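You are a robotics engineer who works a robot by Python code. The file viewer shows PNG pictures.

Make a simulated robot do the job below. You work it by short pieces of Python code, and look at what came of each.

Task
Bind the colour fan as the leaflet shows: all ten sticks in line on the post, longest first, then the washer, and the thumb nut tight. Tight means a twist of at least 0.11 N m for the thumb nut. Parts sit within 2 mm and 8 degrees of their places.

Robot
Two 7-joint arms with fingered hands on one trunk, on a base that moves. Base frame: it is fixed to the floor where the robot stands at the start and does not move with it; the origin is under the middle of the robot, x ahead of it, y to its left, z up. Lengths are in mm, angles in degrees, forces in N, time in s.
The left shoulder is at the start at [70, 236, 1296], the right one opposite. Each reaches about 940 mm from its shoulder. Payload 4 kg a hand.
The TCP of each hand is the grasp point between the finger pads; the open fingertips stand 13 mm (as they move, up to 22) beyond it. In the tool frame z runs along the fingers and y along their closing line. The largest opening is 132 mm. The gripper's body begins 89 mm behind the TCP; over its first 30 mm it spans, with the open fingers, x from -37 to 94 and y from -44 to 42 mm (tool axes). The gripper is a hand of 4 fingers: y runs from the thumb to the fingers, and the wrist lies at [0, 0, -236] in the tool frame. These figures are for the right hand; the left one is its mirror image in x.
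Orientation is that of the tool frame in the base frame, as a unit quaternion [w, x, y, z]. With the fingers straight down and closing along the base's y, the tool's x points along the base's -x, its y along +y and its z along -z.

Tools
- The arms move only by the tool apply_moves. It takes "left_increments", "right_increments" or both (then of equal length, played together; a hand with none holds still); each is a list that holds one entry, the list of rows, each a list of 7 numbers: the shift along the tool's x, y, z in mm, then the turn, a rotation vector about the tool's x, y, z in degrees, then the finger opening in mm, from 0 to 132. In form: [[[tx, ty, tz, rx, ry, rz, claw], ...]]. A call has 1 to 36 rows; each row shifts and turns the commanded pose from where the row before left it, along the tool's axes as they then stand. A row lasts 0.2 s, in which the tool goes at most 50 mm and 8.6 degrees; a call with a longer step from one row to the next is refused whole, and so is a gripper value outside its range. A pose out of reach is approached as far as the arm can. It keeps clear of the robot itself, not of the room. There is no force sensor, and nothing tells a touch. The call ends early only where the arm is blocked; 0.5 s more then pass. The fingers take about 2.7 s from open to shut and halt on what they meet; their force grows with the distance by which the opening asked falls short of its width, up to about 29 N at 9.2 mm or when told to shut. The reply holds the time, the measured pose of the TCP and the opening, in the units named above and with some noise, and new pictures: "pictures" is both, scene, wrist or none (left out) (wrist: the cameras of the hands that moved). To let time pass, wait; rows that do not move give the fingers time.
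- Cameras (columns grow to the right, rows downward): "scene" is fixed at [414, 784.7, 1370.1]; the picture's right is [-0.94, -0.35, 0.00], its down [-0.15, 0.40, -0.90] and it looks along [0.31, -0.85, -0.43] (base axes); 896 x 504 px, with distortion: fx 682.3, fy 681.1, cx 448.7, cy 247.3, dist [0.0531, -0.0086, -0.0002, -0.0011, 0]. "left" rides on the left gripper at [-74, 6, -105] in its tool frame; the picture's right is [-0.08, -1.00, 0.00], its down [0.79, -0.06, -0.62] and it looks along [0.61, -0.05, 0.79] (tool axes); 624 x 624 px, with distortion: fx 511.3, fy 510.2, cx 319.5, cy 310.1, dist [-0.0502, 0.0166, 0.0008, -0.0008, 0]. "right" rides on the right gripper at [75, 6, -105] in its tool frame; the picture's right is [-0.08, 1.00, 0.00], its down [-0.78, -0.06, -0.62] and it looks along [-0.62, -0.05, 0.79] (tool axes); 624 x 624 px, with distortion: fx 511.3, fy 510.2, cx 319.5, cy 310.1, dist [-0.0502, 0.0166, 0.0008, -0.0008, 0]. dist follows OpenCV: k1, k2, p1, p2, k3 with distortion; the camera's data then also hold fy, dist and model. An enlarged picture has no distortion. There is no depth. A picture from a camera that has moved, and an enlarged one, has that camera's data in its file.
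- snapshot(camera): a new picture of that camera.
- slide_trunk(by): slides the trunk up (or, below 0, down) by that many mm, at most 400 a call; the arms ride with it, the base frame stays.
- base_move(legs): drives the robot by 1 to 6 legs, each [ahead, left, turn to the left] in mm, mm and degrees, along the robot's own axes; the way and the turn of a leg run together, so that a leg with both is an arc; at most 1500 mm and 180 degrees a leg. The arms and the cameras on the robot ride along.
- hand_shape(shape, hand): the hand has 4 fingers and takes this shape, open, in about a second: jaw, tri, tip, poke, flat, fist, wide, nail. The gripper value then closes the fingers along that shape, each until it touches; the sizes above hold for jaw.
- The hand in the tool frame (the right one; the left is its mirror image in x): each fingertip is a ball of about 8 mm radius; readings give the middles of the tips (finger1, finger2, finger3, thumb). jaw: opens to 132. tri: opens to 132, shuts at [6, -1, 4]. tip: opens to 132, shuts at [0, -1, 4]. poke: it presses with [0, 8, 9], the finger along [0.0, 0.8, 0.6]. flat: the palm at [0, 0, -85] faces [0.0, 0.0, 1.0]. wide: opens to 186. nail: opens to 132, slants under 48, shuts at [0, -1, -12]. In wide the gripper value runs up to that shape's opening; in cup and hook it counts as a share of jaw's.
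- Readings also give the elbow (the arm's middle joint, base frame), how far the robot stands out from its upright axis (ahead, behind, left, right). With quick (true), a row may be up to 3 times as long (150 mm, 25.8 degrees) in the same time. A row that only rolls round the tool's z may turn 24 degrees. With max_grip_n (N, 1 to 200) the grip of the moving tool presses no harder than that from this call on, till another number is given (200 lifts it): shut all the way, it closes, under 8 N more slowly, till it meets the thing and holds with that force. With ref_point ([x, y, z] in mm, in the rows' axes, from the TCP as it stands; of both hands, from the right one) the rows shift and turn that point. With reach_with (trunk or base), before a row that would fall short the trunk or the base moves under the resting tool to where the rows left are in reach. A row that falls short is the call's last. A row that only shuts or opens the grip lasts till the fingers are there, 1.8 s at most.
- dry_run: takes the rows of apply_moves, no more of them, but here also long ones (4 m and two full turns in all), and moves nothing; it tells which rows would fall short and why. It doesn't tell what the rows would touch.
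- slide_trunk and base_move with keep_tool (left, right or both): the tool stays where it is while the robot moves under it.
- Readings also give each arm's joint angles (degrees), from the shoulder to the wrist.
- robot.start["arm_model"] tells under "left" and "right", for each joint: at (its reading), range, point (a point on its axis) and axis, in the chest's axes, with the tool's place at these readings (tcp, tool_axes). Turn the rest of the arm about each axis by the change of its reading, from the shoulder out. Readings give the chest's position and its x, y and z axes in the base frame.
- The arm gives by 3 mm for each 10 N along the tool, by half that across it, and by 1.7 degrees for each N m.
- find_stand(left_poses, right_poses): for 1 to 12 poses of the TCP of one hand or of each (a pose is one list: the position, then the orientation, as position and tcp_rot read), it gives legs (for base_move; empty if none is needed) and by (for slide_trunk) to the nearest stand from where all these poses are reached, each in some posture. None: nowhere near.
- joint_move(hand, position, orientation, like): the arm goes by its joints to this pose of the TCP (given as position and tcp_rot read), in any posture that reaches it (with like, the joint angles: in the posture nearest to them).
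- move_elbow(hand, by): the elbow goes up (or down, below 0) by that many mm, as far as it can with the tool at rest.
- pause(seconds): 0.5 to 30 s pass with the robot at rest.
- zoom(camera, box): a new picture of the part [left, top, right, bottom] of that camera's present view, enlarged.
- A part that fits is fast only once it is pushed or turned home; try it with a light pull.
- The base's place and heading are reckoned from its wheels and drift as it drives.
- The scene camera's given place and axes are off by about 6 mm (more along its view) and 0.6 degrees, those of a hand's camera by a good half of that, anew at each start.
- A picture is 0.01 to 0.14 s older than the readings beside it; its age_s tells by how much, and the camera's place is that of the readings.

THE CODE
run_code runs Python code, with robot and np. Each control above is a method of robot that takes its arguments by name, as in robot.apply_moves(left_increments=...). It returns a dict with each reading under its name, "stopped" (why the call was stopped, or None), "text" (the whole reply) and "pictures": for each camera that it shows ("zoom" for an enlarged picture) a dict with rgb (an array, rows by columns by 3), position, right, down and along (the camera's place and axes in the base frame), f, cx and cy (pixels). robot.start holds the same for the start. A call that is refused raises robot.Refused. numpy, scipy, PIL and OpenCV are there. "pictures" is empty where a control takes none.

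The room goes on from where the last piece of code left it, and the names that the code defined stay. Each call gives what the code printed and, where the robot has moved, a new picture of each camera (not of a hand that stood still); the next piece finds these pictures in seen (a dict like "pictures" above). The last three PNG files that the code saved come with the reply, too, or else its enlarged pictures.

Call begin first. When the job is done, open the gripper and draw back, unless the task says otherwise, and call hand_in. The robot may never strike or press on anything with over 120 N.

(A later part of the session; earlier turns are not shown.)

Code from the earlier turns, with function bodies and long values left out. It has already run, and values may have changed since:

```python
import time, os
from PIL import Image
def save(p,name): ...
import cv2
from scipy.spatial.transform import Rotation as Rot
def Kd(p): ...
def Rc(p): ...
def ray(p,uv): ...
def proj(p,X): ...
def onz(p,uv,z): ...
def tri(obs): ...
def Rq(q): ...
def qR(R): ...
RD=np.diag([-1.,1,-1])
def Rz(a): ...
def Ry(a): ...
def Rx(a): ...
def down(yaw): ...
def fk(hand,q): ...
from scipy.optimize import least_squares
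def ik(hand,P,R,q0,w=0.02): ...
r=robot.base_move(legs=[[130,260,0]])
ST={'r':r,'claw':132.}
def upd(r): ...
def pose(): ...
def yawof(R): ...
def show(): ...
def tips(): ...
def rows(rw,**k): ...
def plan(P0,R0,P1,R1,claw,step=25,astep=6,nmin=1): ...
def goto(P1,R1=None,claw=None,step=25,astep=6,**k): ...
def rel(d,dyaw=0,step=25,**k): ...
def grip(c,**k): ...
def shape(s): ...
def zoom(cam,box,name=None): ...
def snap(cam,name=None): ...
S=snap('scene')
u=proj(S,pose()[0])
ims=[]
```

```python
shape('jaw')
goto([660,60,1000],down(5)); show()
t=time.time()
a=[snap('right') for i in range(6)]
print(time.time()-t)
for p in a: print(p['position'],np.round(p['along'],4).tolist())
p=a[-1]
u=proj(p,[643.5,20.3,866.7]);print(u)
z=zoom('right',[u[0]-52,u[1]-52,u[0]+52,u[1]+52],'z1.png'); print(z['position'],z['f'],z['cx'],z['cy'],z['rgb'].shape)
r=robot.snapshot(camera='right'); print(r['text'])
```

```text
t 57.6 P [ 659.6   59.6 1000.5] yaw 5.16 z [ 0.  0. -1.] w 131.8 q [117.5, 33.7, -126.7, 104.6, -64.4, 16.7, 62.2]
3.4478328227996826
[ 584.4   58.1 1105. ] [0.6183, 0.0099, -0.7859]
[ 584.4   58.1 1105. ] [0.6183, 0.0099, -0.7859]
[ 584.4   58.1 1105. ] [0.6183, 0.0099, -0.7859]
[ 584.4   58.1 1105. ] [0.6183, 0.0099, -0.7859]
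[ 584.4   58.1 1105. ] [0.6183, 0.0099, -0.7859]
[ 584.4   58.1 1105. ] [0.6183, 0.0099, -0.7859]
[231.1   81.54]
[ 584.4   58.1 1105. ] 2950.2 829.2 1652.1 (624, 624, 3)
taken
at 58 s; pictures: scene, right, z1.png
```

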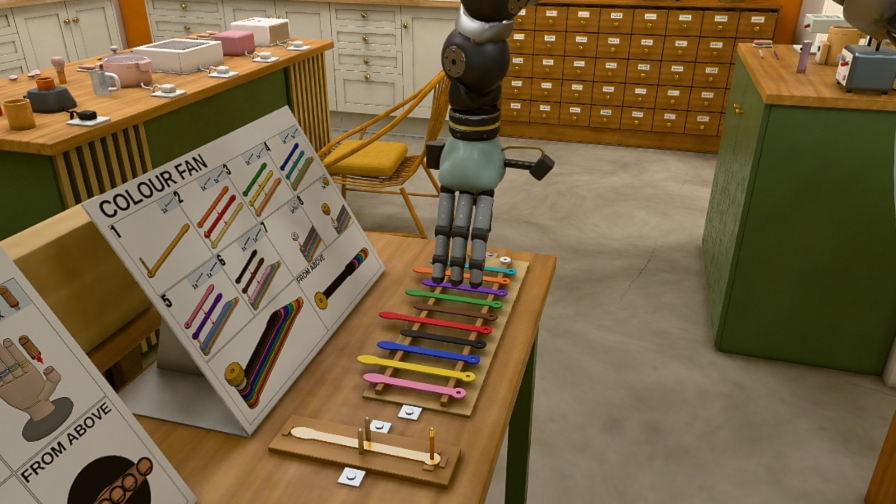

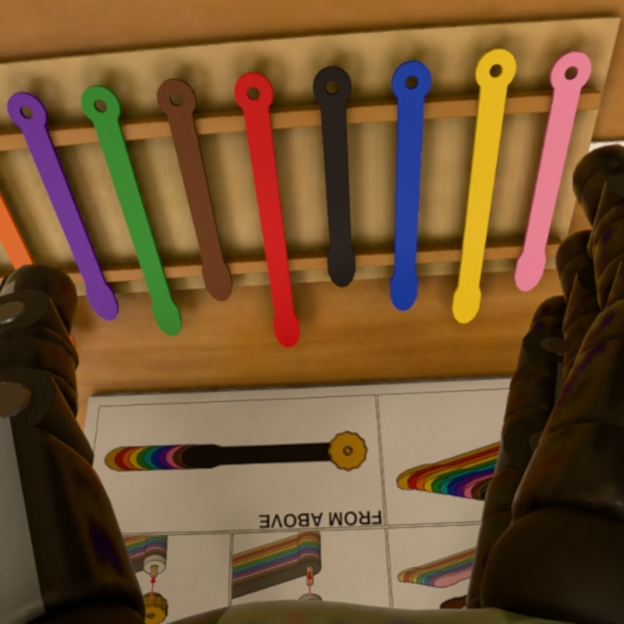

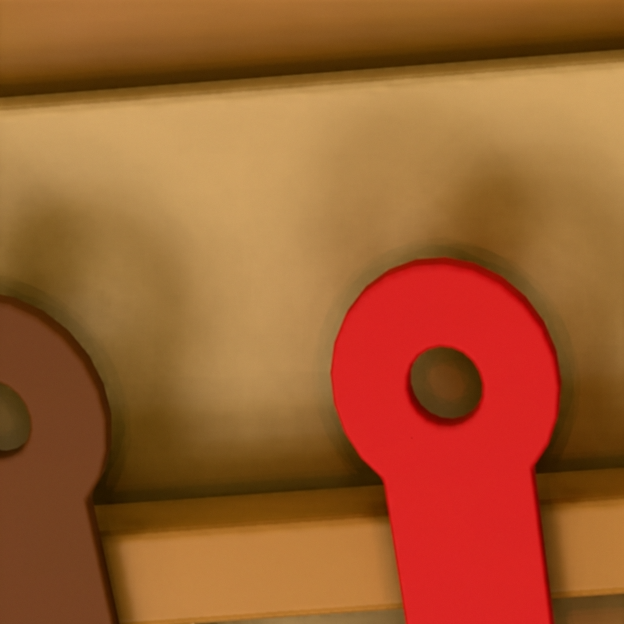

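```python
from scipy import ndimage as ndi
def samp(p,X):
    uv=np.atleast_2d(proj(p,X.reshape(-1,3)))
    im=p['rgb'].astype(np.float32)
    out=np.stack([ndi.map_coordinates(im[...,c],[uv[:,1],uv[:,0]],order=1,mode='nearest') for c in range(3)],-1)
    return out.reshape(X.shape[:-1]+(3,))
def circfit(xy):
    w=np.ones(len(xy))
    for it in range(8):
        A=np.c_[2*xy,np.ones(len(xy))]; b=(xy**2).sum(1)
        s=np.linalg.lstsq(A*w[:,None],b*w,rcond=None)[0]; c=s[:2]; r=np.sqrt(s[2]+c@c)
        e=np.linalg.norm(xy-c,axis=1)-r; sg=max(0.02,1.5*np.median(abs(e))); w=1/(1+(e/(1.5*sg))**2)
    return c,r,np.median(abs(e))
def findhole(p,C,rin=1.5,rout=6.0,thr=14,its=3,ex=np.array([1.,0,0]),ey=np.array([0,1.,0])):
    C=np.array(C,float)
    th=np.linspace(0,2*np.pi,72,endpoint=False); rr=np.arange(rout,rin,-0.04)
    for it in range(its):
        D=np.cos(th)[:,None]*ex+np.sin(th)[:,None]*ey
        I=samp(p,C+D[:,None,:]*rr[None,:,None])
        I=ndi.gaussian_filter1d(I,1.5,axis=1)
        ref=np.median(I[:,:10].reshape(-1,3),0)
        d=np.linalg.norm(I-ref,axis=2); g=np.gradient(d,axis=1)
        pts=[]
        for i in range(len(th)):
            k=np.nonzero(d[i]>thr)[0]
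            if len(k)==0 or k[0]<3: continue
            k=k[0]; a=max(k-4,0); k=a+np.argmax(g[i,a:k+6])
            pts.append([rr[k]*np.cos(th[i]),rr[k]*np.sin(th[i])])
        if len(pts)<20: return None
        c,r,e=circfit(np.array(pts)); C=C+c[0]*ex+c[1]*ey
    return C,r,e
def zat(cam,p,X,half=52,name=None):
    u=proj(p,X); H,W=p['rgb'].shape[:2]; hy=half*H/W
    x0=np.clip(u[0]-half,0,W-2*half); y0=np.clip(u[1]-hy,0,H-2*hy)
    return zoom(cam,[x0,y0,x0+2*half,y0+2*hy],name)
p=seen['right']
H={}
for n,uv in dict(purple=(26.5,112),green=(100,106),brown=(176,99),red=(253.5,93),black=(332,87),blue=(412,82),yellow=(496,71),pink=(571,73)).items():
    X=onz(p,uv,866.5); z=zat('right',p,X); f=findhole(z,X); print(n,X,f); H[n]=f[0]
H['orange']=H['purple']+[3,-36,0];H['teal']=H['purple']+[3,-71,0]
```

```text
purple [657.06 -75.58 866.5 ] (array([657.3 , -75.73, 866.5 ]), np.float64(2.921204554981336), np.float64(0.0013519867812459285))
green [654.41 -40.65 866.5 ] (array([654.39, -40.55, 866.5 ]), np.float64(2.9519642631522363), np.float64(0.020007926073725146))
brown [651.24  -5.32 866.5 ] (array([651.42,  -5.34, 866.5 ]), np.float64(2.9903118572714806), np.float64(0.019986427078288127))
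red [648.39  29.88 866.5 ] (array([648.63,  29.81, 866.5 ]), np.float64(2.9211552196846924), np.float64(0.0018482523702261222))
black [645.39  64.96 866.5 ] (array([645.64,  64.98, 866.5 ]), np.float64(3.039794625154844), np.float64(0.00045694714706057127))
blue [642.61 100.36 866.5 ] (array([642.85, 100.21, 866.5 ]), np.float64(2.9184413070742723), np.float64(0.0034408017857190387))
yellow [637.1  136.85 866.5 ] (array([637.07, 136.8 , 866.5 ]), np.float64(2.924104088404853), np.float64(0.03800560848500112))
pink [636.96 170.5  866.5 ] (array([637.01, 170.56, 866.5 ]), np.float64(2.9057101433017936), np.float64(0.02322418147497962))
at 58 s; pictures: 082_zoom.png, 083_zoom.png, 084_zoom.png
```

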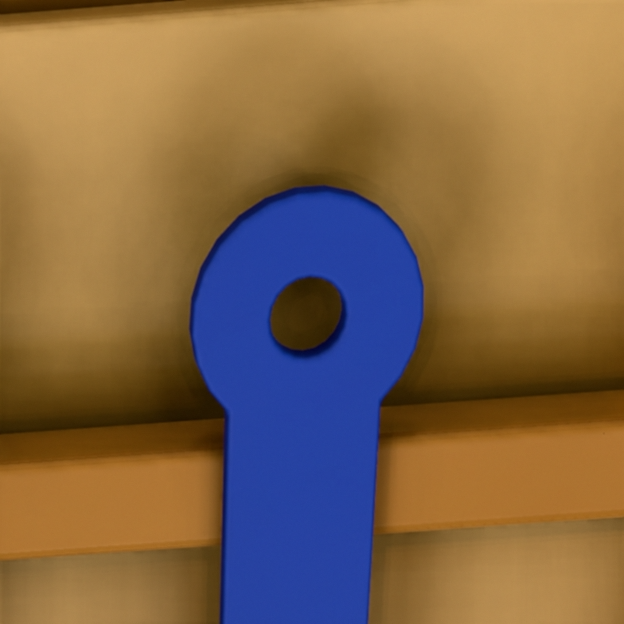

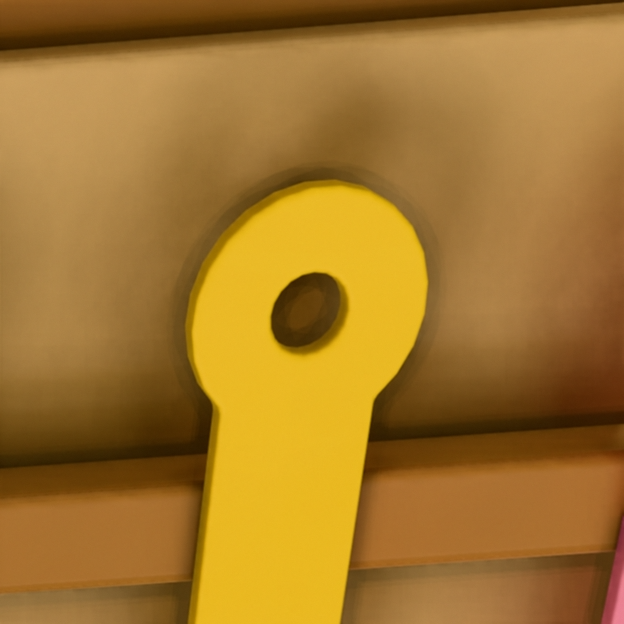

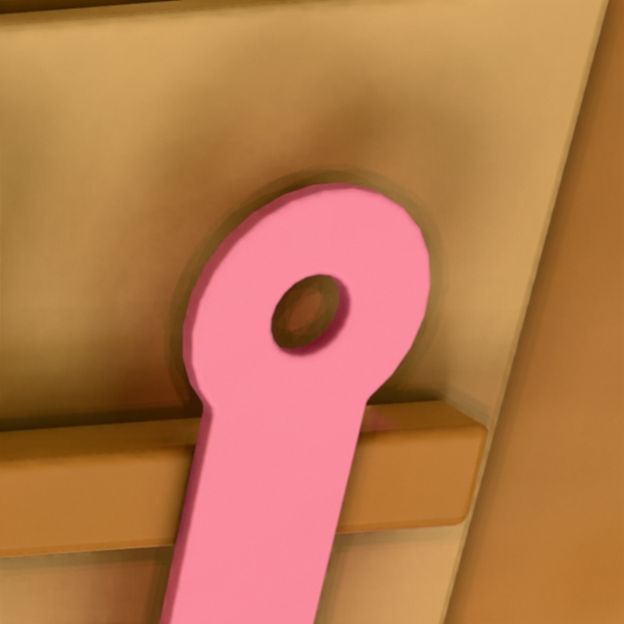

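```python
def rectify(p,C,hx=20,hy=20,res=0.25,ex=np.array([1.,0,0]),ey=np.array([0,1.,0])):
    xs=np.arange(-hx,hx+1e-6,res); ys=np.arange(-hy,hy+1e-6,res)
    X=np.array(C,float)+xs[:,None,None]*ex+ys[None,:,None]*ey
    return samp(p,X),xs,ys
def coarse(p,C,s=9,ex=np.array([1.,0,0]),ey=np.array([0,1.,0]),r1=3.8,r2=7.5):
    I,xs,ys=rectify(p,C,s+9,s+9,0.3,ex,ey); I=I.astype(np.float32)
    g=np.arange(-27,28)*0.3; rr=np.hypot(*np.meshgrid(g,g))
    ring=((rr>r1)&(rr<r2)).astype(np.float32); ring/=ring.sum(); disc=(rr<2.5).astype(np.float32); disc/=disc.sum()
    m=cv2.filter2D(I,-1,ring); v=np.sqrt(np.maximum(cv2.filter2D(I*I,-1,ring)-m*m,0).sum(2))
    c=cv2.filter2D(I,-1,disc); sc=np.linalg.norm(c-m,axis=2)/(v+3)
    sc[(abs(xs)>s)[:,None]|(abs(ys)>s)[None,:]]=0
    i,j=np.unravel_index(np.argmax(sc),sc.shape); return np.array(C)+xs[i]*ex+ys[j]*ey,sc[i,j]
VIEWS=[]
def survey(names=None):
    p=snap('right'); P,R=pose(); obs={}
    for n,X in H.items():
        if names and n not in names: continue
        u=proj(p,X)
        if not(35<u[0]<590 and 35<u[1]<560): continue
        z=zat('right',p,X); C,sc=coarse(z,X)
        if sc<2.5: continue
        f=findhole(z,C)
        if f is None or not(2.7<f[1]<3.2) or f[2]>0.08: continue
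        o,v=ray(z,proj(z,f[0])); vc=Rc(z).T@v; obs[n]=vc[:2]/vc[2]
    VIEWS.append(dict(P=P,R=R,pos=np.array(p['position']),Rc=Rc(p),obs=obs,pic=p))
    print(len(VIEWS)-1,P,list(obs))
survey()
for P,R in [([660,-90,980],down(5)),([640,-110,950],down(35)),([630,-20,950],down(-35)),([600,120,980],down(-70)),([630,100,940],down(5)),([650,100,950],Ry(20)@down(5)),([640,20,960],Rx(20)@down(5)),([640,0,960],Rx(-20)@down(5)),([620,-60,960],down(80)),([620,100,960],down(70)),([620,200,980],down(5))]:
    goto(P,R); upd(robot.pause(seconds=0.5)); survey()
show()
save(VIEWS[-1]['pic'],'a.png')
```

```text
0 [ 659.6   59.6 1000.5] ['green', 'brown', 'red', 'black', 'blue', 'yellow', 'pink']
1 [660.1 -90.3 978.6] ['purple', 'green', 'brown', 'orange', 'teal']
2 [ 639.6 -108.7  951.9] ['purple', 'green', 'brown', 'orange', 'teal']
3 [629.7 -19.6 949.5] ['purple', 'green', 'brown', 'red', 'black', 'orange', 'teal']
4 [600.6 119.6 979.1] ['purple', 'green', 'brown', 'red', 'black', 'blue', 'yellow', 'orange', 'teal']
5 [631.4 100.6 940.3] ['brown', 'red', 'black', 'blue', 'yellow', 'pink']
6 [649.9  99.5 951.8] ['brown', 'red', 'black', 'blue', 'yellow', 'pink']
7 [638.5  17.4 958. ] ['green', 'brown', 'red', 'black', 'blue', 'yellow', 'pink']
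8 [641.3   3.  961.9] ['purple', 'green', 'brown', 'red', 'orange', 'teal']
9 [618.8 -61.3 960.2] ['purple', 'green', 'brown', 'red', 'black', 'blue', 'yellow', 'pink', 'orange']
10 [620.5 100.9 957.8] ['black', 'blue', 'yellow', 'pink']
11 [619.8 200.7 978.7] ['blue', 'yellow', 'pink']
t 87.6 P [619.8 200.7 978.7] yaw 5.27 z [ 0.   -0.01 -1.  ] w 131.8 q [107.9, 18.6, -113.3, 105.0, -69.3, 11.7, 79.8]
at 88 s; pictures: scene, right, a.png
```

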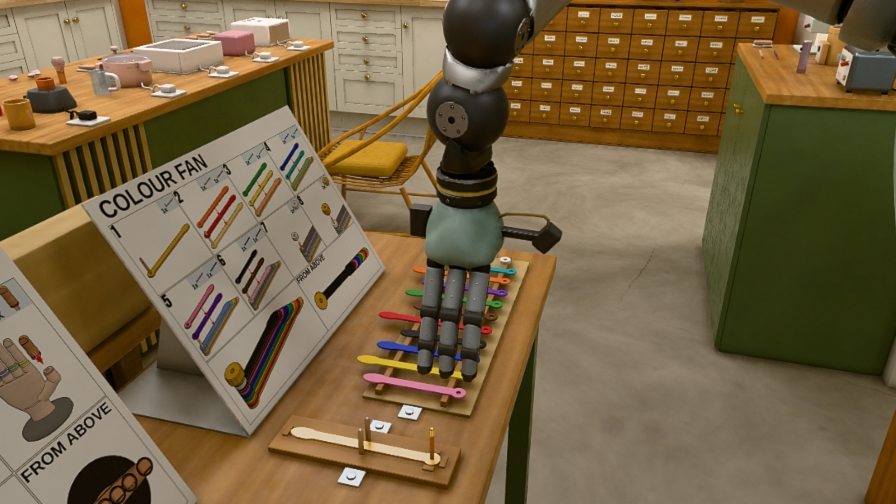

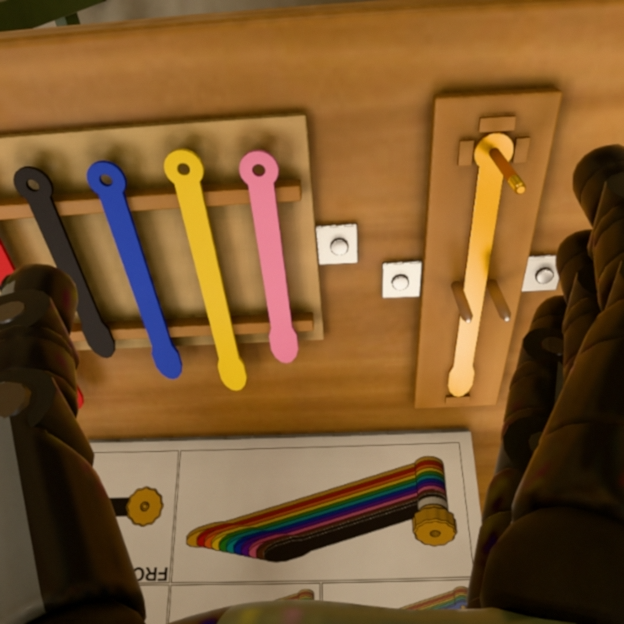

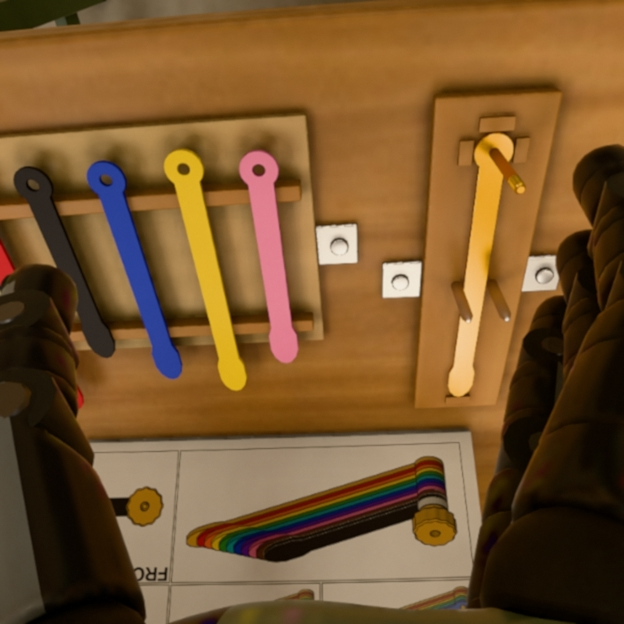

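```python
names=list(H)
def ba(views,sp=0.25,sa=0.06,verbose=True):
    nV=len(views); nH=len(names)
    def unpack(x): return x[:3],x[3:6],x[6:6+3*nH].reshape(-1,3),x[6+3*nH:-1].reshape(-1,6),x[-1]
    def f(x):
        dt,dr,Hs,dv,fs=unpack(x); res=[]
        for v,d in zip(views,dv):
            Rv=Rot.from_rotvec(np.radians(d[3:])).as_matrix()
            Rcam=Rv@v['Rc']@Rot.from_rotvec(np.radians(dr)).as_matrix(); pos=v['P']+d[:3]+Rv@(v['pos']-v['P']+v['Rc']@dt)
            for n,o in v['obs'].items():
                Xc=Rcam.T@(Hs[names.index(n)]-pos); res+=list((Xc[:2]/Xc[2]*(1+fs)-o)*Xc[2]/0.05)
        return np.r_[res,(dv[:,:3]/sp).ravel(),(dv[:,3:]/sa).ravel(),dt/4,dr/0.5,fs/0.005]
    x0=np.r_[np.zeros(6),np.array([H[n] for n in names]).ravel(),np.zeros(6*nV),0]
    s=least_squares(f,x0,loss='soft_l1',f_scale=2); dt,dr,Hs,dv,fs=unpack(s.x)
    cov=np.linalg.inv(s.jac.T@s.jac)
    if verbose:
        no=sum(2*len(v['obs']) for v in views)
        print('dt',dt,'dr',dr,'fs',fs,'sd',np.sqrt(np.diag(cov))[:9]); print('res mm',np.std(s.fun[:no])*0.05); print(dv)
        for n,h in zip(names,Hs): print(n,h)
    return dt,dr,dict(zip(names,Hs)),dv,fs
dt,dr,HB,dv,fs=ba(VIEWS)
for v in VIEWS[:4]: print(v['R'].T@(v['pos']-v['P']), (v['R'].T@v['Rc'])[:,2].round(4).tolist())
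```

```text
dt [ 1.93  1.84 -7.2 ] dr [0.26 0.07 0.08] fs -0.002071829902334374 sd [0.28 0.49 0.78 0.06 0.07 0.07 0.22 0.23 0.73]
res mm 0.01944904020991526
[[-0.21 -0.16 -0.41 -0.    0.02 -0.08]
 [ 0.32  0.33  0.43  0.04 -0.03 -0.  ]
 [-0.41  1.05  0.23  0.03  0.02  0.07]
 [ 0.02  0.1  -0.21 -0.03 -0.    0.1 ]
 [ 0.08  0.05 -0.08  0.1   0.    0.02]
 [-0.19 -0.19  0.1  -0.07  0.01  0.  ]
 [ 0.46 -0.53 -0.37 -0.03 -0.03  0.04]
 [ 1.12 -0.22  0.98 -0.01 -0.05 -0.04]
 [-0.75 -0.99  0.17 -0.05  0.04 -0.04]
 [ 0.15 -0.47 -0.5   0.01  0.   -0.05]
 [ 0.17  0.63  0.43  0.07 -0.02 -0.01]
 [-0.52  0.77 -0.43  0.09  0.05 -0.  ]]
purple [653.86 -76.44 867.7 ]
green [650.95 -40.47 867.78]
brown [648.04  -4.55 867.83]
red [645.2   31.36 867.96]
black [642.3   67.27 867.98]
blue [639.45 103.2  868.07]
yellow [633.64 140.61 868.09]
pink [633.71 175.15 868.06]
orange [ 659.72 -113.63  867.64]
teal [ 659.6  -148.31  867.6 ]
[  74.81    5.47 -104.65] [-0.6151, -0.0472, 0.7871]
[  74.87    5.12 -104.15] [-0.6122, -0.0492, 0.7892]
[  74.88    4.41 -103.93] [-0.6144, -0.0473, 0.7876]
[  74.45    5.24 -105.03] [-0.6149, -0.0479, 0.7871]
at 88 s; pictures: none, as the robot has not moved
```

```python
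dt,dr,HB,dv,fs=ba(VIEWS,sp=0.5,verbose=False); print(dt,dr,fs)
CAL={'right':(dt,dr,fs)}
def fix(p,cam):
    if p.get('fixed'): return p
    dt,dr,fs=CAL[cam]; R=Rc(p); q=dict(p); q['position']=np.array(p['position'])+R@dt
    R=R@Rot.from_rotvec(np.radians(dr)).as_matrix(); q['right'],q['down'],q['along']=R.T
    q['f']=p['f']*(1+fs); q['fy']=p.get('fy',p['f'])*(1+fs); q['fixed']=True; return q
for i in range(6):
    upd(robot.pause(seconds=0.5)); p=snap('right'); P,R=pose(); print(P,np.degrees(Rot.from_matrix(R@RD.T).as_rotvec()),p['position'],R.T@(p['position']-P))
goto([560,-60,1080],down(5))
S=snap('scene'); sobs={}
for n,X in HB.items():
    X0=X+[-5,-10,-1]
    z=zat('scene',S,X0,half=74); C,sc=coarse(z,X0,s=8); f=findhole(z,C)
    print(n,round(sc,1),f)
    if f is not None and 2.7<f[1]<3.2:
        o,v=ray(z,proj(z,f[0])); vc=Rc(z).T@v; sobs[n]=vc[:2]/vc[2]
save(z,'a.png')
```

```text
[ 2.19  1.5  -6.9 ] [0.24 0.01 0.02] -0.0010807186604700305
[619.9 200.6 978.7] [-0.46 -0.11  5.27] [ 544.1  199.8 1085. ] [  75.38    5.31 -106.47]
[619.9 200.6 978.7] [-0.46 -0.11  5.27] [ 544.1  199.8 1085. ] [  75.38    5.31 -106.47]
[619.9 200.6 978.7] [-0.46 -0.11  5.27] [ 544.1  199.8 1085. ] [  75.38    5.31 -106.47]
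[619.9 200.6 978.7] [-0.46 -0.11  5.27] [ 544.1  199.8 1085. ] [  75.38    5.31 -106.47]
[619.9 200.6 978.7] [-0.46 -0.11  5.27] [ 544.1  199.8 1085. ] [  75.38    5.31 -106.47]
[619.9 200.6 978.7] [-0.46 -0.11  5.27] [ 544.1  199.8 1085. ] [  75.38    5.31 -106.47]
purple 27.5 (array([651.03, -86.1 , 866.31]), np.float64(3.161168162582007), np.float64(0.15915706028316445))
green 23.0 (array([648.13, -50.18, 866.35]), np.float64(3.0947596028998268), np.float64(0.11529266109703507))
brown 16.6 (array([645.29, -14.37, 866.35]), np.float64(3.006690444897144), np.float64(0.046987477787891585))
red 25.8 (array([642.32,  21.74, 866.44]), np.float64(3.159195967548365), np.float64(0.11920663251734287))
black 6.1 (array([639.47,  57.49, 866.42]), np.float64(3.027659787264781), np.float64(0.04801869132123149))
blue 29.3 (array([636.56,  93.48, 866.48]), np.float64(3.15332102486884), np.float64(0.08982028735713299))
yellow 37.6 (array([630.78, 130.61, 866.47]), np.float64(3.0109956470621073), np.float64(0.06570368075023314))
pink 46.3 (array([630.93, 164.81, 866.41]), np.float64(3.0063206146645727), np.float64(0.04559699863984279))
orange 35.8 (array([ 656.93, -123.42,  866.29]), np.float64(3.0718782841512002), np.float64(0.08747613258457188))
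teal 27.9 (array([ 656.8 , -158.03,  866.25]), np.float64(3.205385055382595), np.float64(0.20931824714983627))
at 94 s; pictures: scene, right, a.png
```

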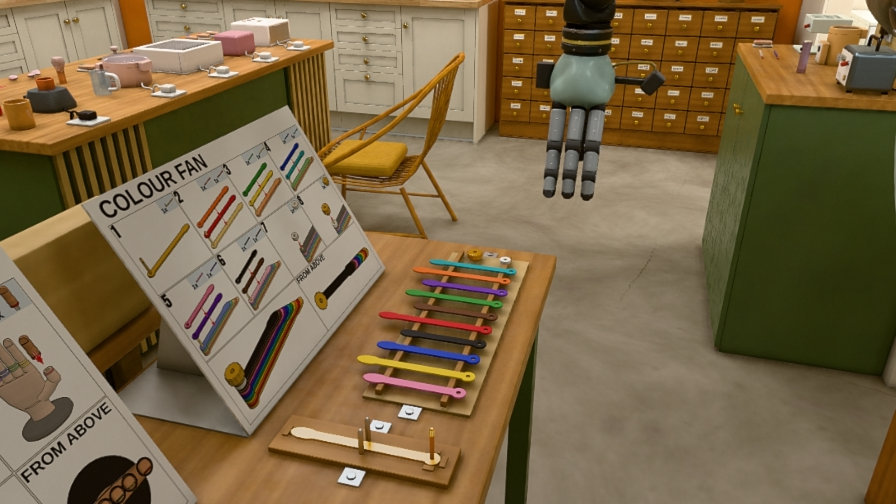

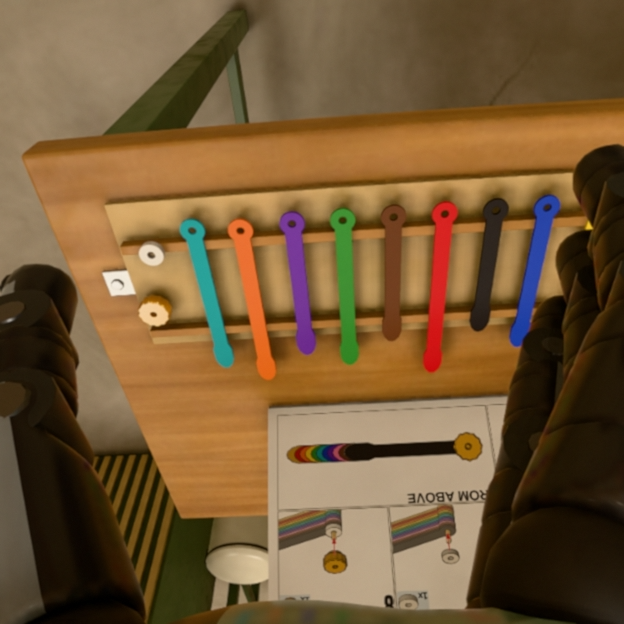

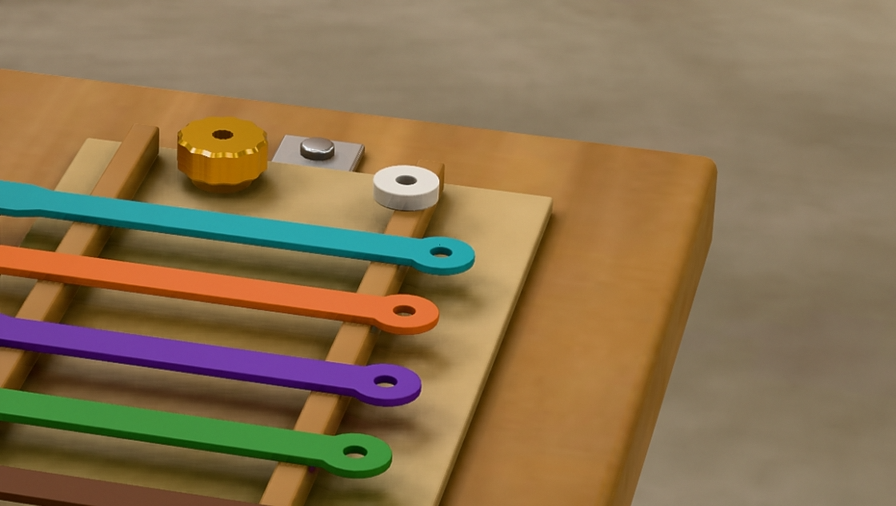

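```python
def scal(extra=[]):
    R0=Rc(S); p0=np.array(S['position'])
    def f(x):
        R=R0@Rot.from_rotvec(np.radians(x[3:6])).as_matrix(); pos=p0+R0@x[:3]; res=[]
        for X,o in [(HB[n],o) for n,o in sobs.items()]+extra:
            Xc=R.T@(X-pos); res+=list((Xc[:2]/Xc[2]-o)*Xc[2]/0.15)
        return np.r_[res,x[:3]/9,x[3:6]/0.6]
    s=least_squares(f,np.zeros(6),loss='soft_l1'); print(s.x,np.std(s.fun[:-6])*0.15); CAL['scene']=(s.x[:3],s.x[3:6],0.)
scal()
SF=fix(S,'scene')
POST=np.array([621,290,905.])
JV=[]
SZ=fix(zat('scene',SF,[660,292,885],half=74,name='s.png'),'scene')
for P,R in [([655,290,965],down(5)),([610,290,970],down(-60)),([620,275,970],down(65))]:
    goto(P,R); upd(robot.pause(seconds=0.5)); p=fix(snap('right'),'right')
    a=fix(zat('right',p,[621,290,893],half=70),'right'); b=fix(zat('right',p,[698,293,885],half=70),'right')
    JV.append((p,a,b)); show()
Image.fromarray(np.hstack([j[1]['rgb'] for j in JV])).save('a.png');Image.fromarray(np.hstack([j[2]['rgb'] for j in JV])).save('b.png')
```

```text
[ -4.34  -0.36 -12.78  -0.14  -0.11   0.09] 0.055182443890406135
t 99.0 P [657.5 291.2 965.6] yaw 4.81 z [-0.  0. -1.] w 131.8 q [107.6, 1.9, -118.3, 86.8, -63.1, 18.9, 80.3]
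t 102.1 P [608.  289.5 969.6] yaw -60.10 z [ 0. -0. -1.] w 131.8 q [104.1, 6.0, -109.6, 96.8, -70.5, 11.6, 150.5]
t 107.1 P [620.3 274.6 970.2] yaw 65.09 z [ 0.  0. -1.] w 131.8 q [116.6, 2.0, -127.0, 99.3, -50.6, 20.6, 30.7]
at 107 s; pictures: scene, right, s.png, a.png, b.png
```

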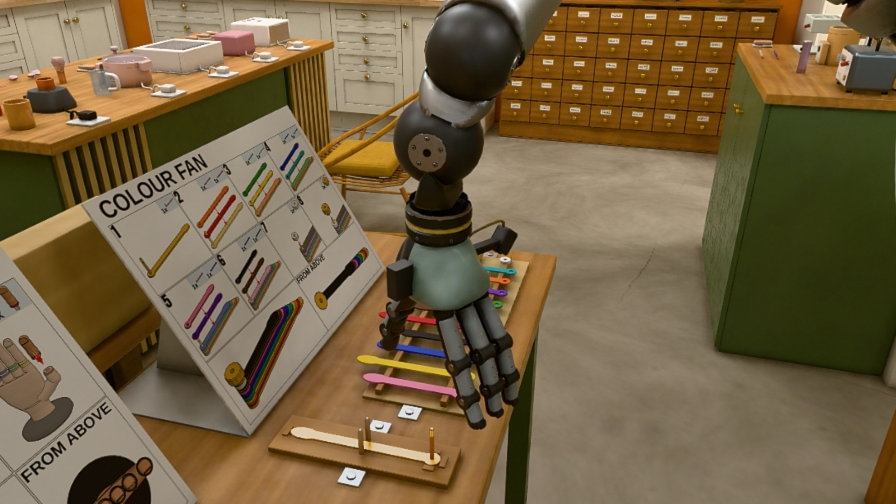

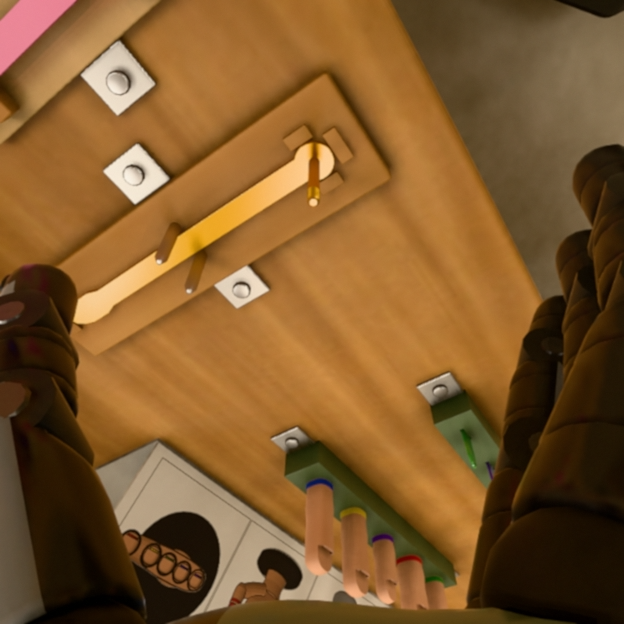

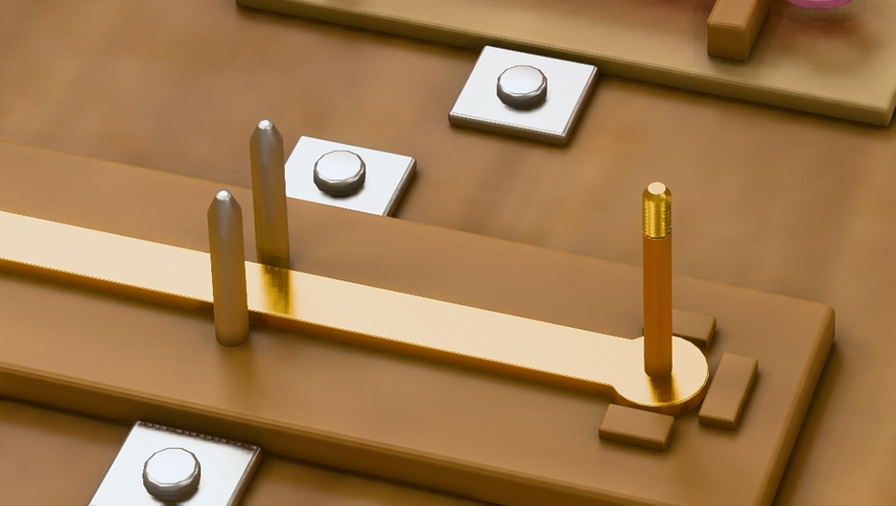

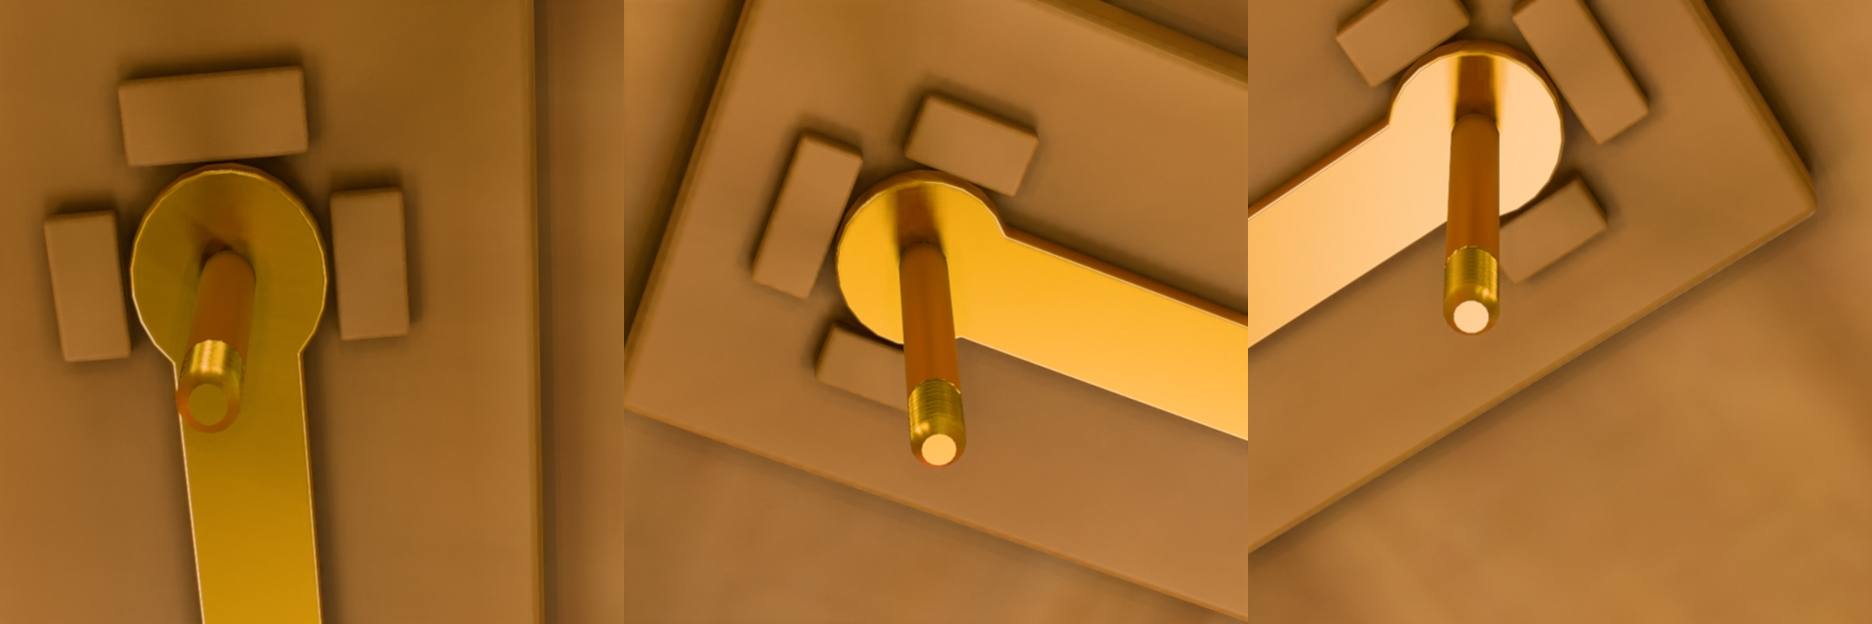

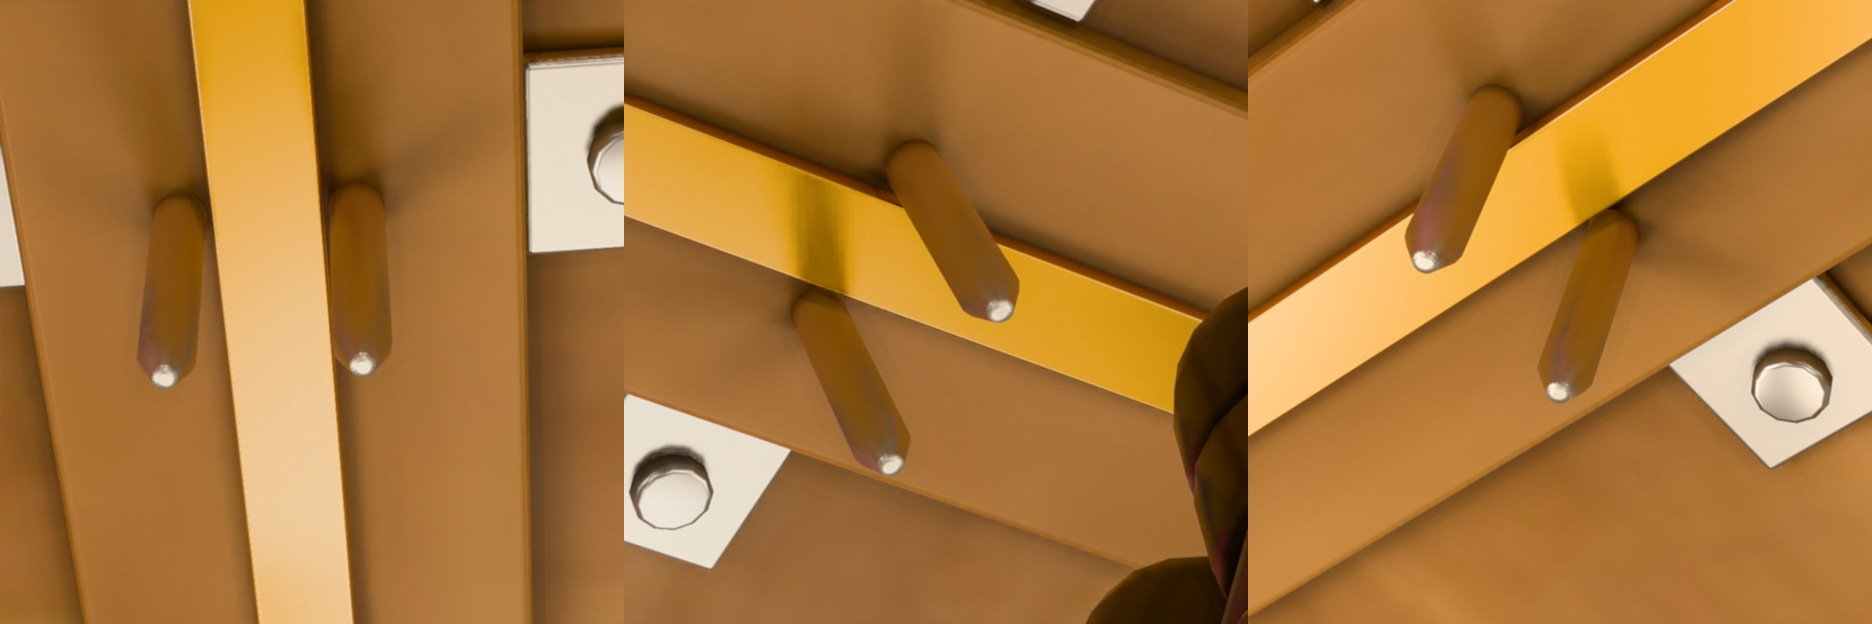

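```python
A=[j[1] for j in JV];B=[j[2] for j in JV]
def T(n,obs):
    X,e=tri(obs);print(n,X,e);return X
POST=T('post top',[(A[0],(208.5,402.5)),(A[1],(939-624,449.5)),(A[2],(1471-1248,316.5))])
T('post top+S',[(A[0],(208.5,402.5)),(A[1],(939-624,449.5)),(A[2],(1471-1248,316.5)),(SZ,(656.5,188.5))])
PINR=T('pin -y',[(B[0],(164,377)),(B[1],(890-624,464.5)),(B[2],(1426-1248,261.5))])
PINL=T('pin +y',[(B[0],(362.5,364.5)),(B[1],(1000-624,310.5)),(B[2],(1559-1248,392))])
for X in (POST,PINR,PINL): print(proj(SZ,X))
T('brass neck +y',[(A[0],(298,353)),(A[1],(1004-624,236))])
T('brass neck -y',[(A[0],(174,363)),(A[1],(961-624,336)),(A[2],(1391-1248,124))])
T('block corner',[(A[0],(306,151)),(A[1],(861-624,156)),(A[2],(1600-1248,142))])
T('thread start',[(SZ,(657,233)),(A[1],(935-624,404)),(A[2],(1471-1248,272))])
M=(PINR+PINL)/2; d=M-POST; print(d,np.degrees(np.arctan2(d[1],d[0])),np.linalg.norm(PINR-PINL))
print(onz(SZ,(232,337),860),onz(SZ,(232,337),862),onz(SZ,(657,369),865))
# rectified top view of rack
V0=fix(VIEWS[0]['pic'],'right')
ex=Rz(4.6)[:,0];ey=Rz(4.6)[:,1]
I,xs,ys=rectify(V0,HB['red']+ex*70+[0,0,-2],100,110,0.25,ex,ey); Image.fromarray(I.astype('uint8')).save('a.png')
```

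```text
post top [625.26 282.35 902.23] [0.2  0.37 0.56]
post top+S [625.18 282.34 902.08] [0.1  0.25 0.68 0.36]
pin -y [701.98 278.67 890.8 ] [0.19 0.37 0.52]
pin +y [700.53 298.07 890.69] [0.18 0.34 0.5 ]
[654.16 186.74]
[261.85 124.36]
[219.26 195.61]
brass neck +y [631.34 288.47 861.04] [0.18 0.18]
brass neck -y [632.35 277.12 861.56] [0.07 0.24 0.27]
block corner [614.92 289.41 860.59] [0.17 0.42 0.34]
thread start [625.3  282.4  892.66] [0.55 0.34 0.77]
[ 76.     6.02 -11.49] 4.526987866100212 19.459430258409558
[699.51 299.07 860.  ] [698.41 301.   862.  ] [624.   285.51 865.  ]
at 107 s; pictures: a.png
```

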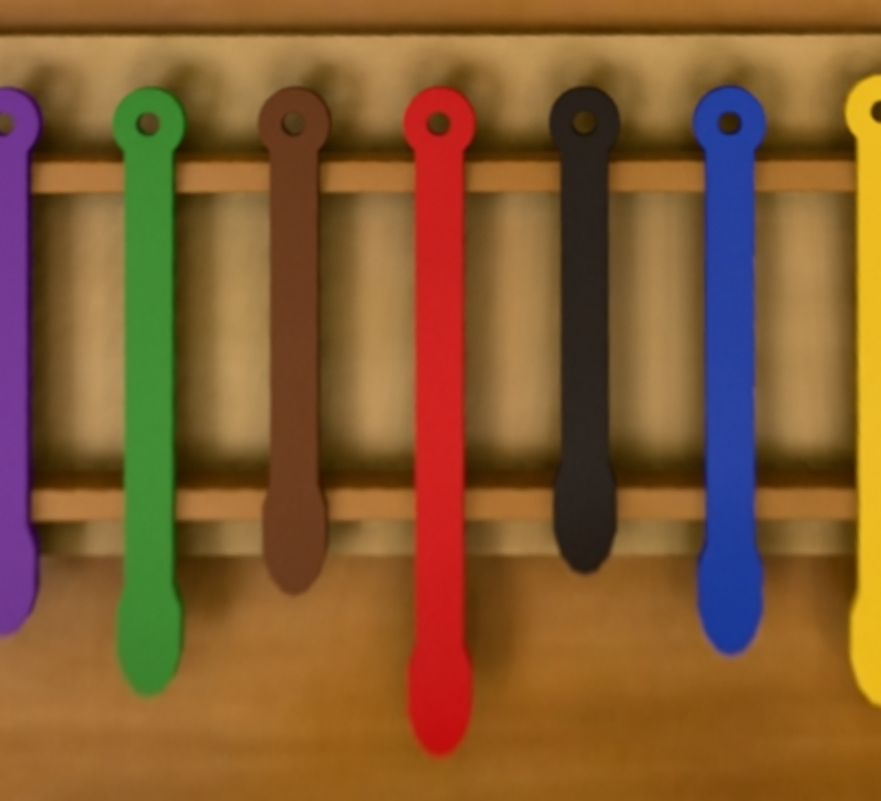

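```python
YAW=4.55; ex=Rz(YAW)[:,0];ey=Rz(YAW)[:,1];ez=np.array([0,0,1.])
p=JV[2][0]
print('other kit',onz(p,(440,390),852),onz(p,(292,440),852),onz(p,(432,410),870),onz(p,(287,455),870),'edge',onz(p,(392,5),850),onz(p,(540,295),850))
# left tool orientation so that its camera looks along ex (slightly down)
al=np.array([0.61,-0.05,0.79]);al/=np.linalg.norm(al)
def leftR(dirv):
    dirv=dirv/np.linalg.norm(dirv)
    rt=np.array([-0.08,-1.0,0]);rt-=al*(rt@al);rt/=np.linalg.norm(rt); Ct=np.c_[rt,np.cross(al,rt),al]
    dn=np.cross(ez,dirv);dn/=np.linalg.norm(dn)   # picture down = +y
    Cw=np.c_[np.cross(dn,dirv),dn,dirv]
    return Cw@Ct.T
RL=leftR(ex); print(RL)
ch=np.array(ST['r']['chest position']); q0=np.array(ST['r']['left_joint angles'])
for P in [(400,420,900),(520,270,880),(520,20,880)]:
    for s in [q0,[0,20,-40,100,0,0,0],[0,20,40,100,0,0,90],[0,20,40,100,0,0,-90]]:
        q,e=ik('left',np.array(P)-ch,RL,np.array(s,float)); print(P,q.round(0),round(e,1),(fk('left',q)[2][3]+ch).round(0))
```

```text
other kit [632.39 459.96 852.  ] [743.58 457.1  852.  ] [639.23 454.83 870.  ] [742.23 449.81 870.  ] edge [568.84 244.61 850.  ] [554.77 416.6  850.  ]
[[ 0.55 -0.04  0.84]
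 [ 0.83 -0.07 -0.55]
 [ 0.08  1.    0.  ]]
(400, 420, 900) [-60.   6.  12. 121. -39.  31. -11.] 0.0 [ -84.  548. 1094.]
(400, 420, 900) [-26.  60. -69. 120.  54.  28.  17.] 0.0 [ 122.  792. 1114.]
(400, 420, 900) [-60.   6.  12. 121. -39.  31. -11.] 0.0 [ -84.  548. 1094.]
(400, 420, 900) [-60.   6.  12. 121. -39.  31. -11.] 0.0 [ -84.  548. 1094.]
(520, 270, 880) [-10.  35. -65. 111.  37.  10.   9.] 0.0 [159. 682. 998.]
(520, 270, 880) [-10.  35. -65. 111.  37.  10.   9.] 0.0 [159. 682. 998.]
(520, 270, 880) [-10.  35. -65. 111.  37.  10.   9.] 0.0 [159. 682. 998.]
(520, 270, 880) [-10.  35. -65. 111.  37.  10.   9.] 0.0 [159. 682. 998.]
(520, 20, 880) [ -3.  -3. -75.  82.  42.   7.  -3.] 0.0 [189. 459. 950.]
(520, 20, 880) [ -3.  -3. -75.  82.  42.   7.  -3.] 0.0 [189. 459. 950.]
(520, 20, 880) [ -3.  -3. -75.  82.  42.   7.  -3.] 0.0 [189. 459. 950.]
(520, 20, 880) [ -3.  -3. -75.  82.  42.   7.  -3.] 0.0 [189. 459. 950.]
at 107 s; pictures: none, as the robot has not moved
```

```python
P1=np.array([420,380,860.]); q1,e=ik('left',P1-ch,RL,np.array([-20,35,-60,120,35,15,9.]),w=0.001); print(q1,e)
path=np.array([fk('left',q0+(q1-q0)*t)[0]+ch for t in np.linspace(0,1,8)]); print(path.round(0))
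def poseL():
    r=ST['r']; return np.array(r['left_position'],float),Rq(r['left_tcp_rot'])
def gotoL(P1,R1=None,step=30):
    P0,R0=poseL(); rw=plan(P0,R0,np.array(P1,float),R0 if R1 is None else R1,132,step)
    return upd(robot.apply_moves(left_increments=[[[float(x) for x in a] for a in rw]]))
if path[:,0].max()<470:
    upd(robot.joint_move(hand='left',position=P1.tolist(),orientation=qR(RL),like=q1.tolist()))
    print(poseL()[0],ST['r']['left_joint angles'],ST['r']['left_elbow'])
    gotoL([500,272,878],RL); print(poseL()[0],ST['r']['left_joint angles'],ST['r']['left_elbow'])
show()
```

```text
[-22.93  50.69 -67.04 111.85  48.48  26.05  15.73] 1.1166302329144998e-06
[[330. 639. 583.]
 [404. 595. 603.]
 [457. 545. 635.]
 [487. 495. 675.]
 [495. 450. 720.]
 [484. 414. 766.]
 [458. 391. 814.]
 [420. 380. 860.]]
t 107.1 P [620.3 274.6 970.2] yaw 65.09 z [ 0.  0. -1.] w 131.8 q [116.6, 2.0, -127.0, 99.3, -50.6, 20.6, 30.7]
at 107 s; pictures: none, as the robot has not moved
```

```python
P1=np.array([350,400,800.]); q1,e=ik('left',P1-ch,RL,np.array([-35,30,-50,120,30,30,9.]),w=0.001); print(q1,e)
mx=[]
for t in np.linspace(0,1,9):
    p_,R_,pts=fk('left',q0+(q1-q0)*t); c=np.array([p_+ch+R_@np.array(v) for v in [(40,85,20),(-40,85,20),(40,-85,20),(-40,-85,20),(-95,0,-105)]]); mx.append(c[:,0].max()); print((p_+ch).round(0),round(mx[-1]),(pts[3]+ch).round(0))
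if max(mx)<510:
    upd(robot.joint_move(hand='left',position=P1.tolist(),orientation=qR(RL),like=q1.tolist()))
    print(poseL()[0],ST['r']['left_joint angles'],ST['r']['left_elbow'])
    gotoL([500,272,878],RL); print(poseL()[0],ST['r']['left_joint angles'],ST['r']['left_elbow'])
show()
```

```text
[-31.42  44.42 -63.1   97.15  51.    39.68  19.8 ] 1.316102192260947e-06
[330. 639. 583.] 422 [   8.  605. 1021.]
[378. 605. 587.] 470 [  17.  621. 1021.]
[414. 569. 601.] 503 [  25.  636. 1023.]
[437. 533. 622.] 520 [  33.  652. 1026.]
[446. 497. 650.] 521 [  41.  667. 1031.]
[441. 465. 682.] 506 [  48.  682. 1036.]
[423. 437. 719.] 478 [  56.  697. 1043.]
[392. 415. 759.] 436 [  64.  712. 1051.]
[350. 400. 800.] 392 [  71.  727. 1060.]
t 107.1 P [620.3 274.6 970.2] yaw 65.09 z [ 0.  0. -1.] w 131.8 q [116.6, 2.0, -127.0, 99.3, -50.6, 20.6, 30.7]
at 107 s; pictures: none, as the robot has not moved
```

```python
P0,R0_=poseL(); rw=[[float(x) for x in a] for a in plan(P0,R0_,np.array([380,400,820.]),RL,132,30)]
r=robot.dry_run(left_increments=[rw]); print(len(rw),r['text'])
```

```text
16 every row is in reach
left fingertips at the last pose, as now bent (base frame): [[367.0, 372.0, 893.0], [379.0, 391.0, 895.0], [392.0, 410.0, 897.0], [386.0, 402.0, 745.0]]
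at 107 s; pictures: scene
```

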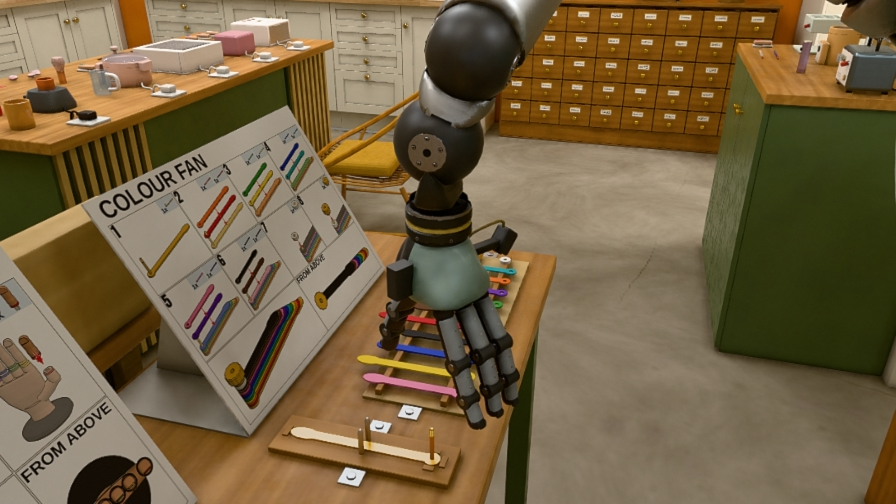

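```python
upd(robot.apply_moves(left_increments=[rw])); print(poseL()[0],ST['r']['left_joint angles'],ST['r']['left_elbow'])
gotoL([500,272,880],RL); print(poseL()[0],ST['r']['left_joint angles'],ST['r']['left_elbow'])
show()
CAL['left']=(np.zeros(3),np.zeros(3),0.)
L=snap('left'); LZ=zat('left',L,POST-[0,0,18],half=70); 
def rotL(im): return np.rot90(im,1)
print(Rc(L)); save(LZ,'a.png')
```

```text
[378.1 398.7 821.8] [-54.5, 21.1, -9.5, 105.6, -14.1, 41.4, -10.1] [-48.2, 622.7, 1083.2]
[501.2 272.3 880. ] [-39.7, 9.6, -20.0, 113.0, -12.3, 16.0, -13.9] [2.6, 550.4, 1017.2]
t 113.3 P [620.  274.2 970.3] yaw 65.09 z [ 0.  0. -1.] w 131.8 q [116.6, 2.0, -126.9, 99.4, -50.6, 20.6, 30.8]
[[ 0.   -0.08  1.  ]
 [ 0.    1.    0.08]
 [-1.    0.    0.  ]]
at 113 s; pictures: scene, left, a.png
```

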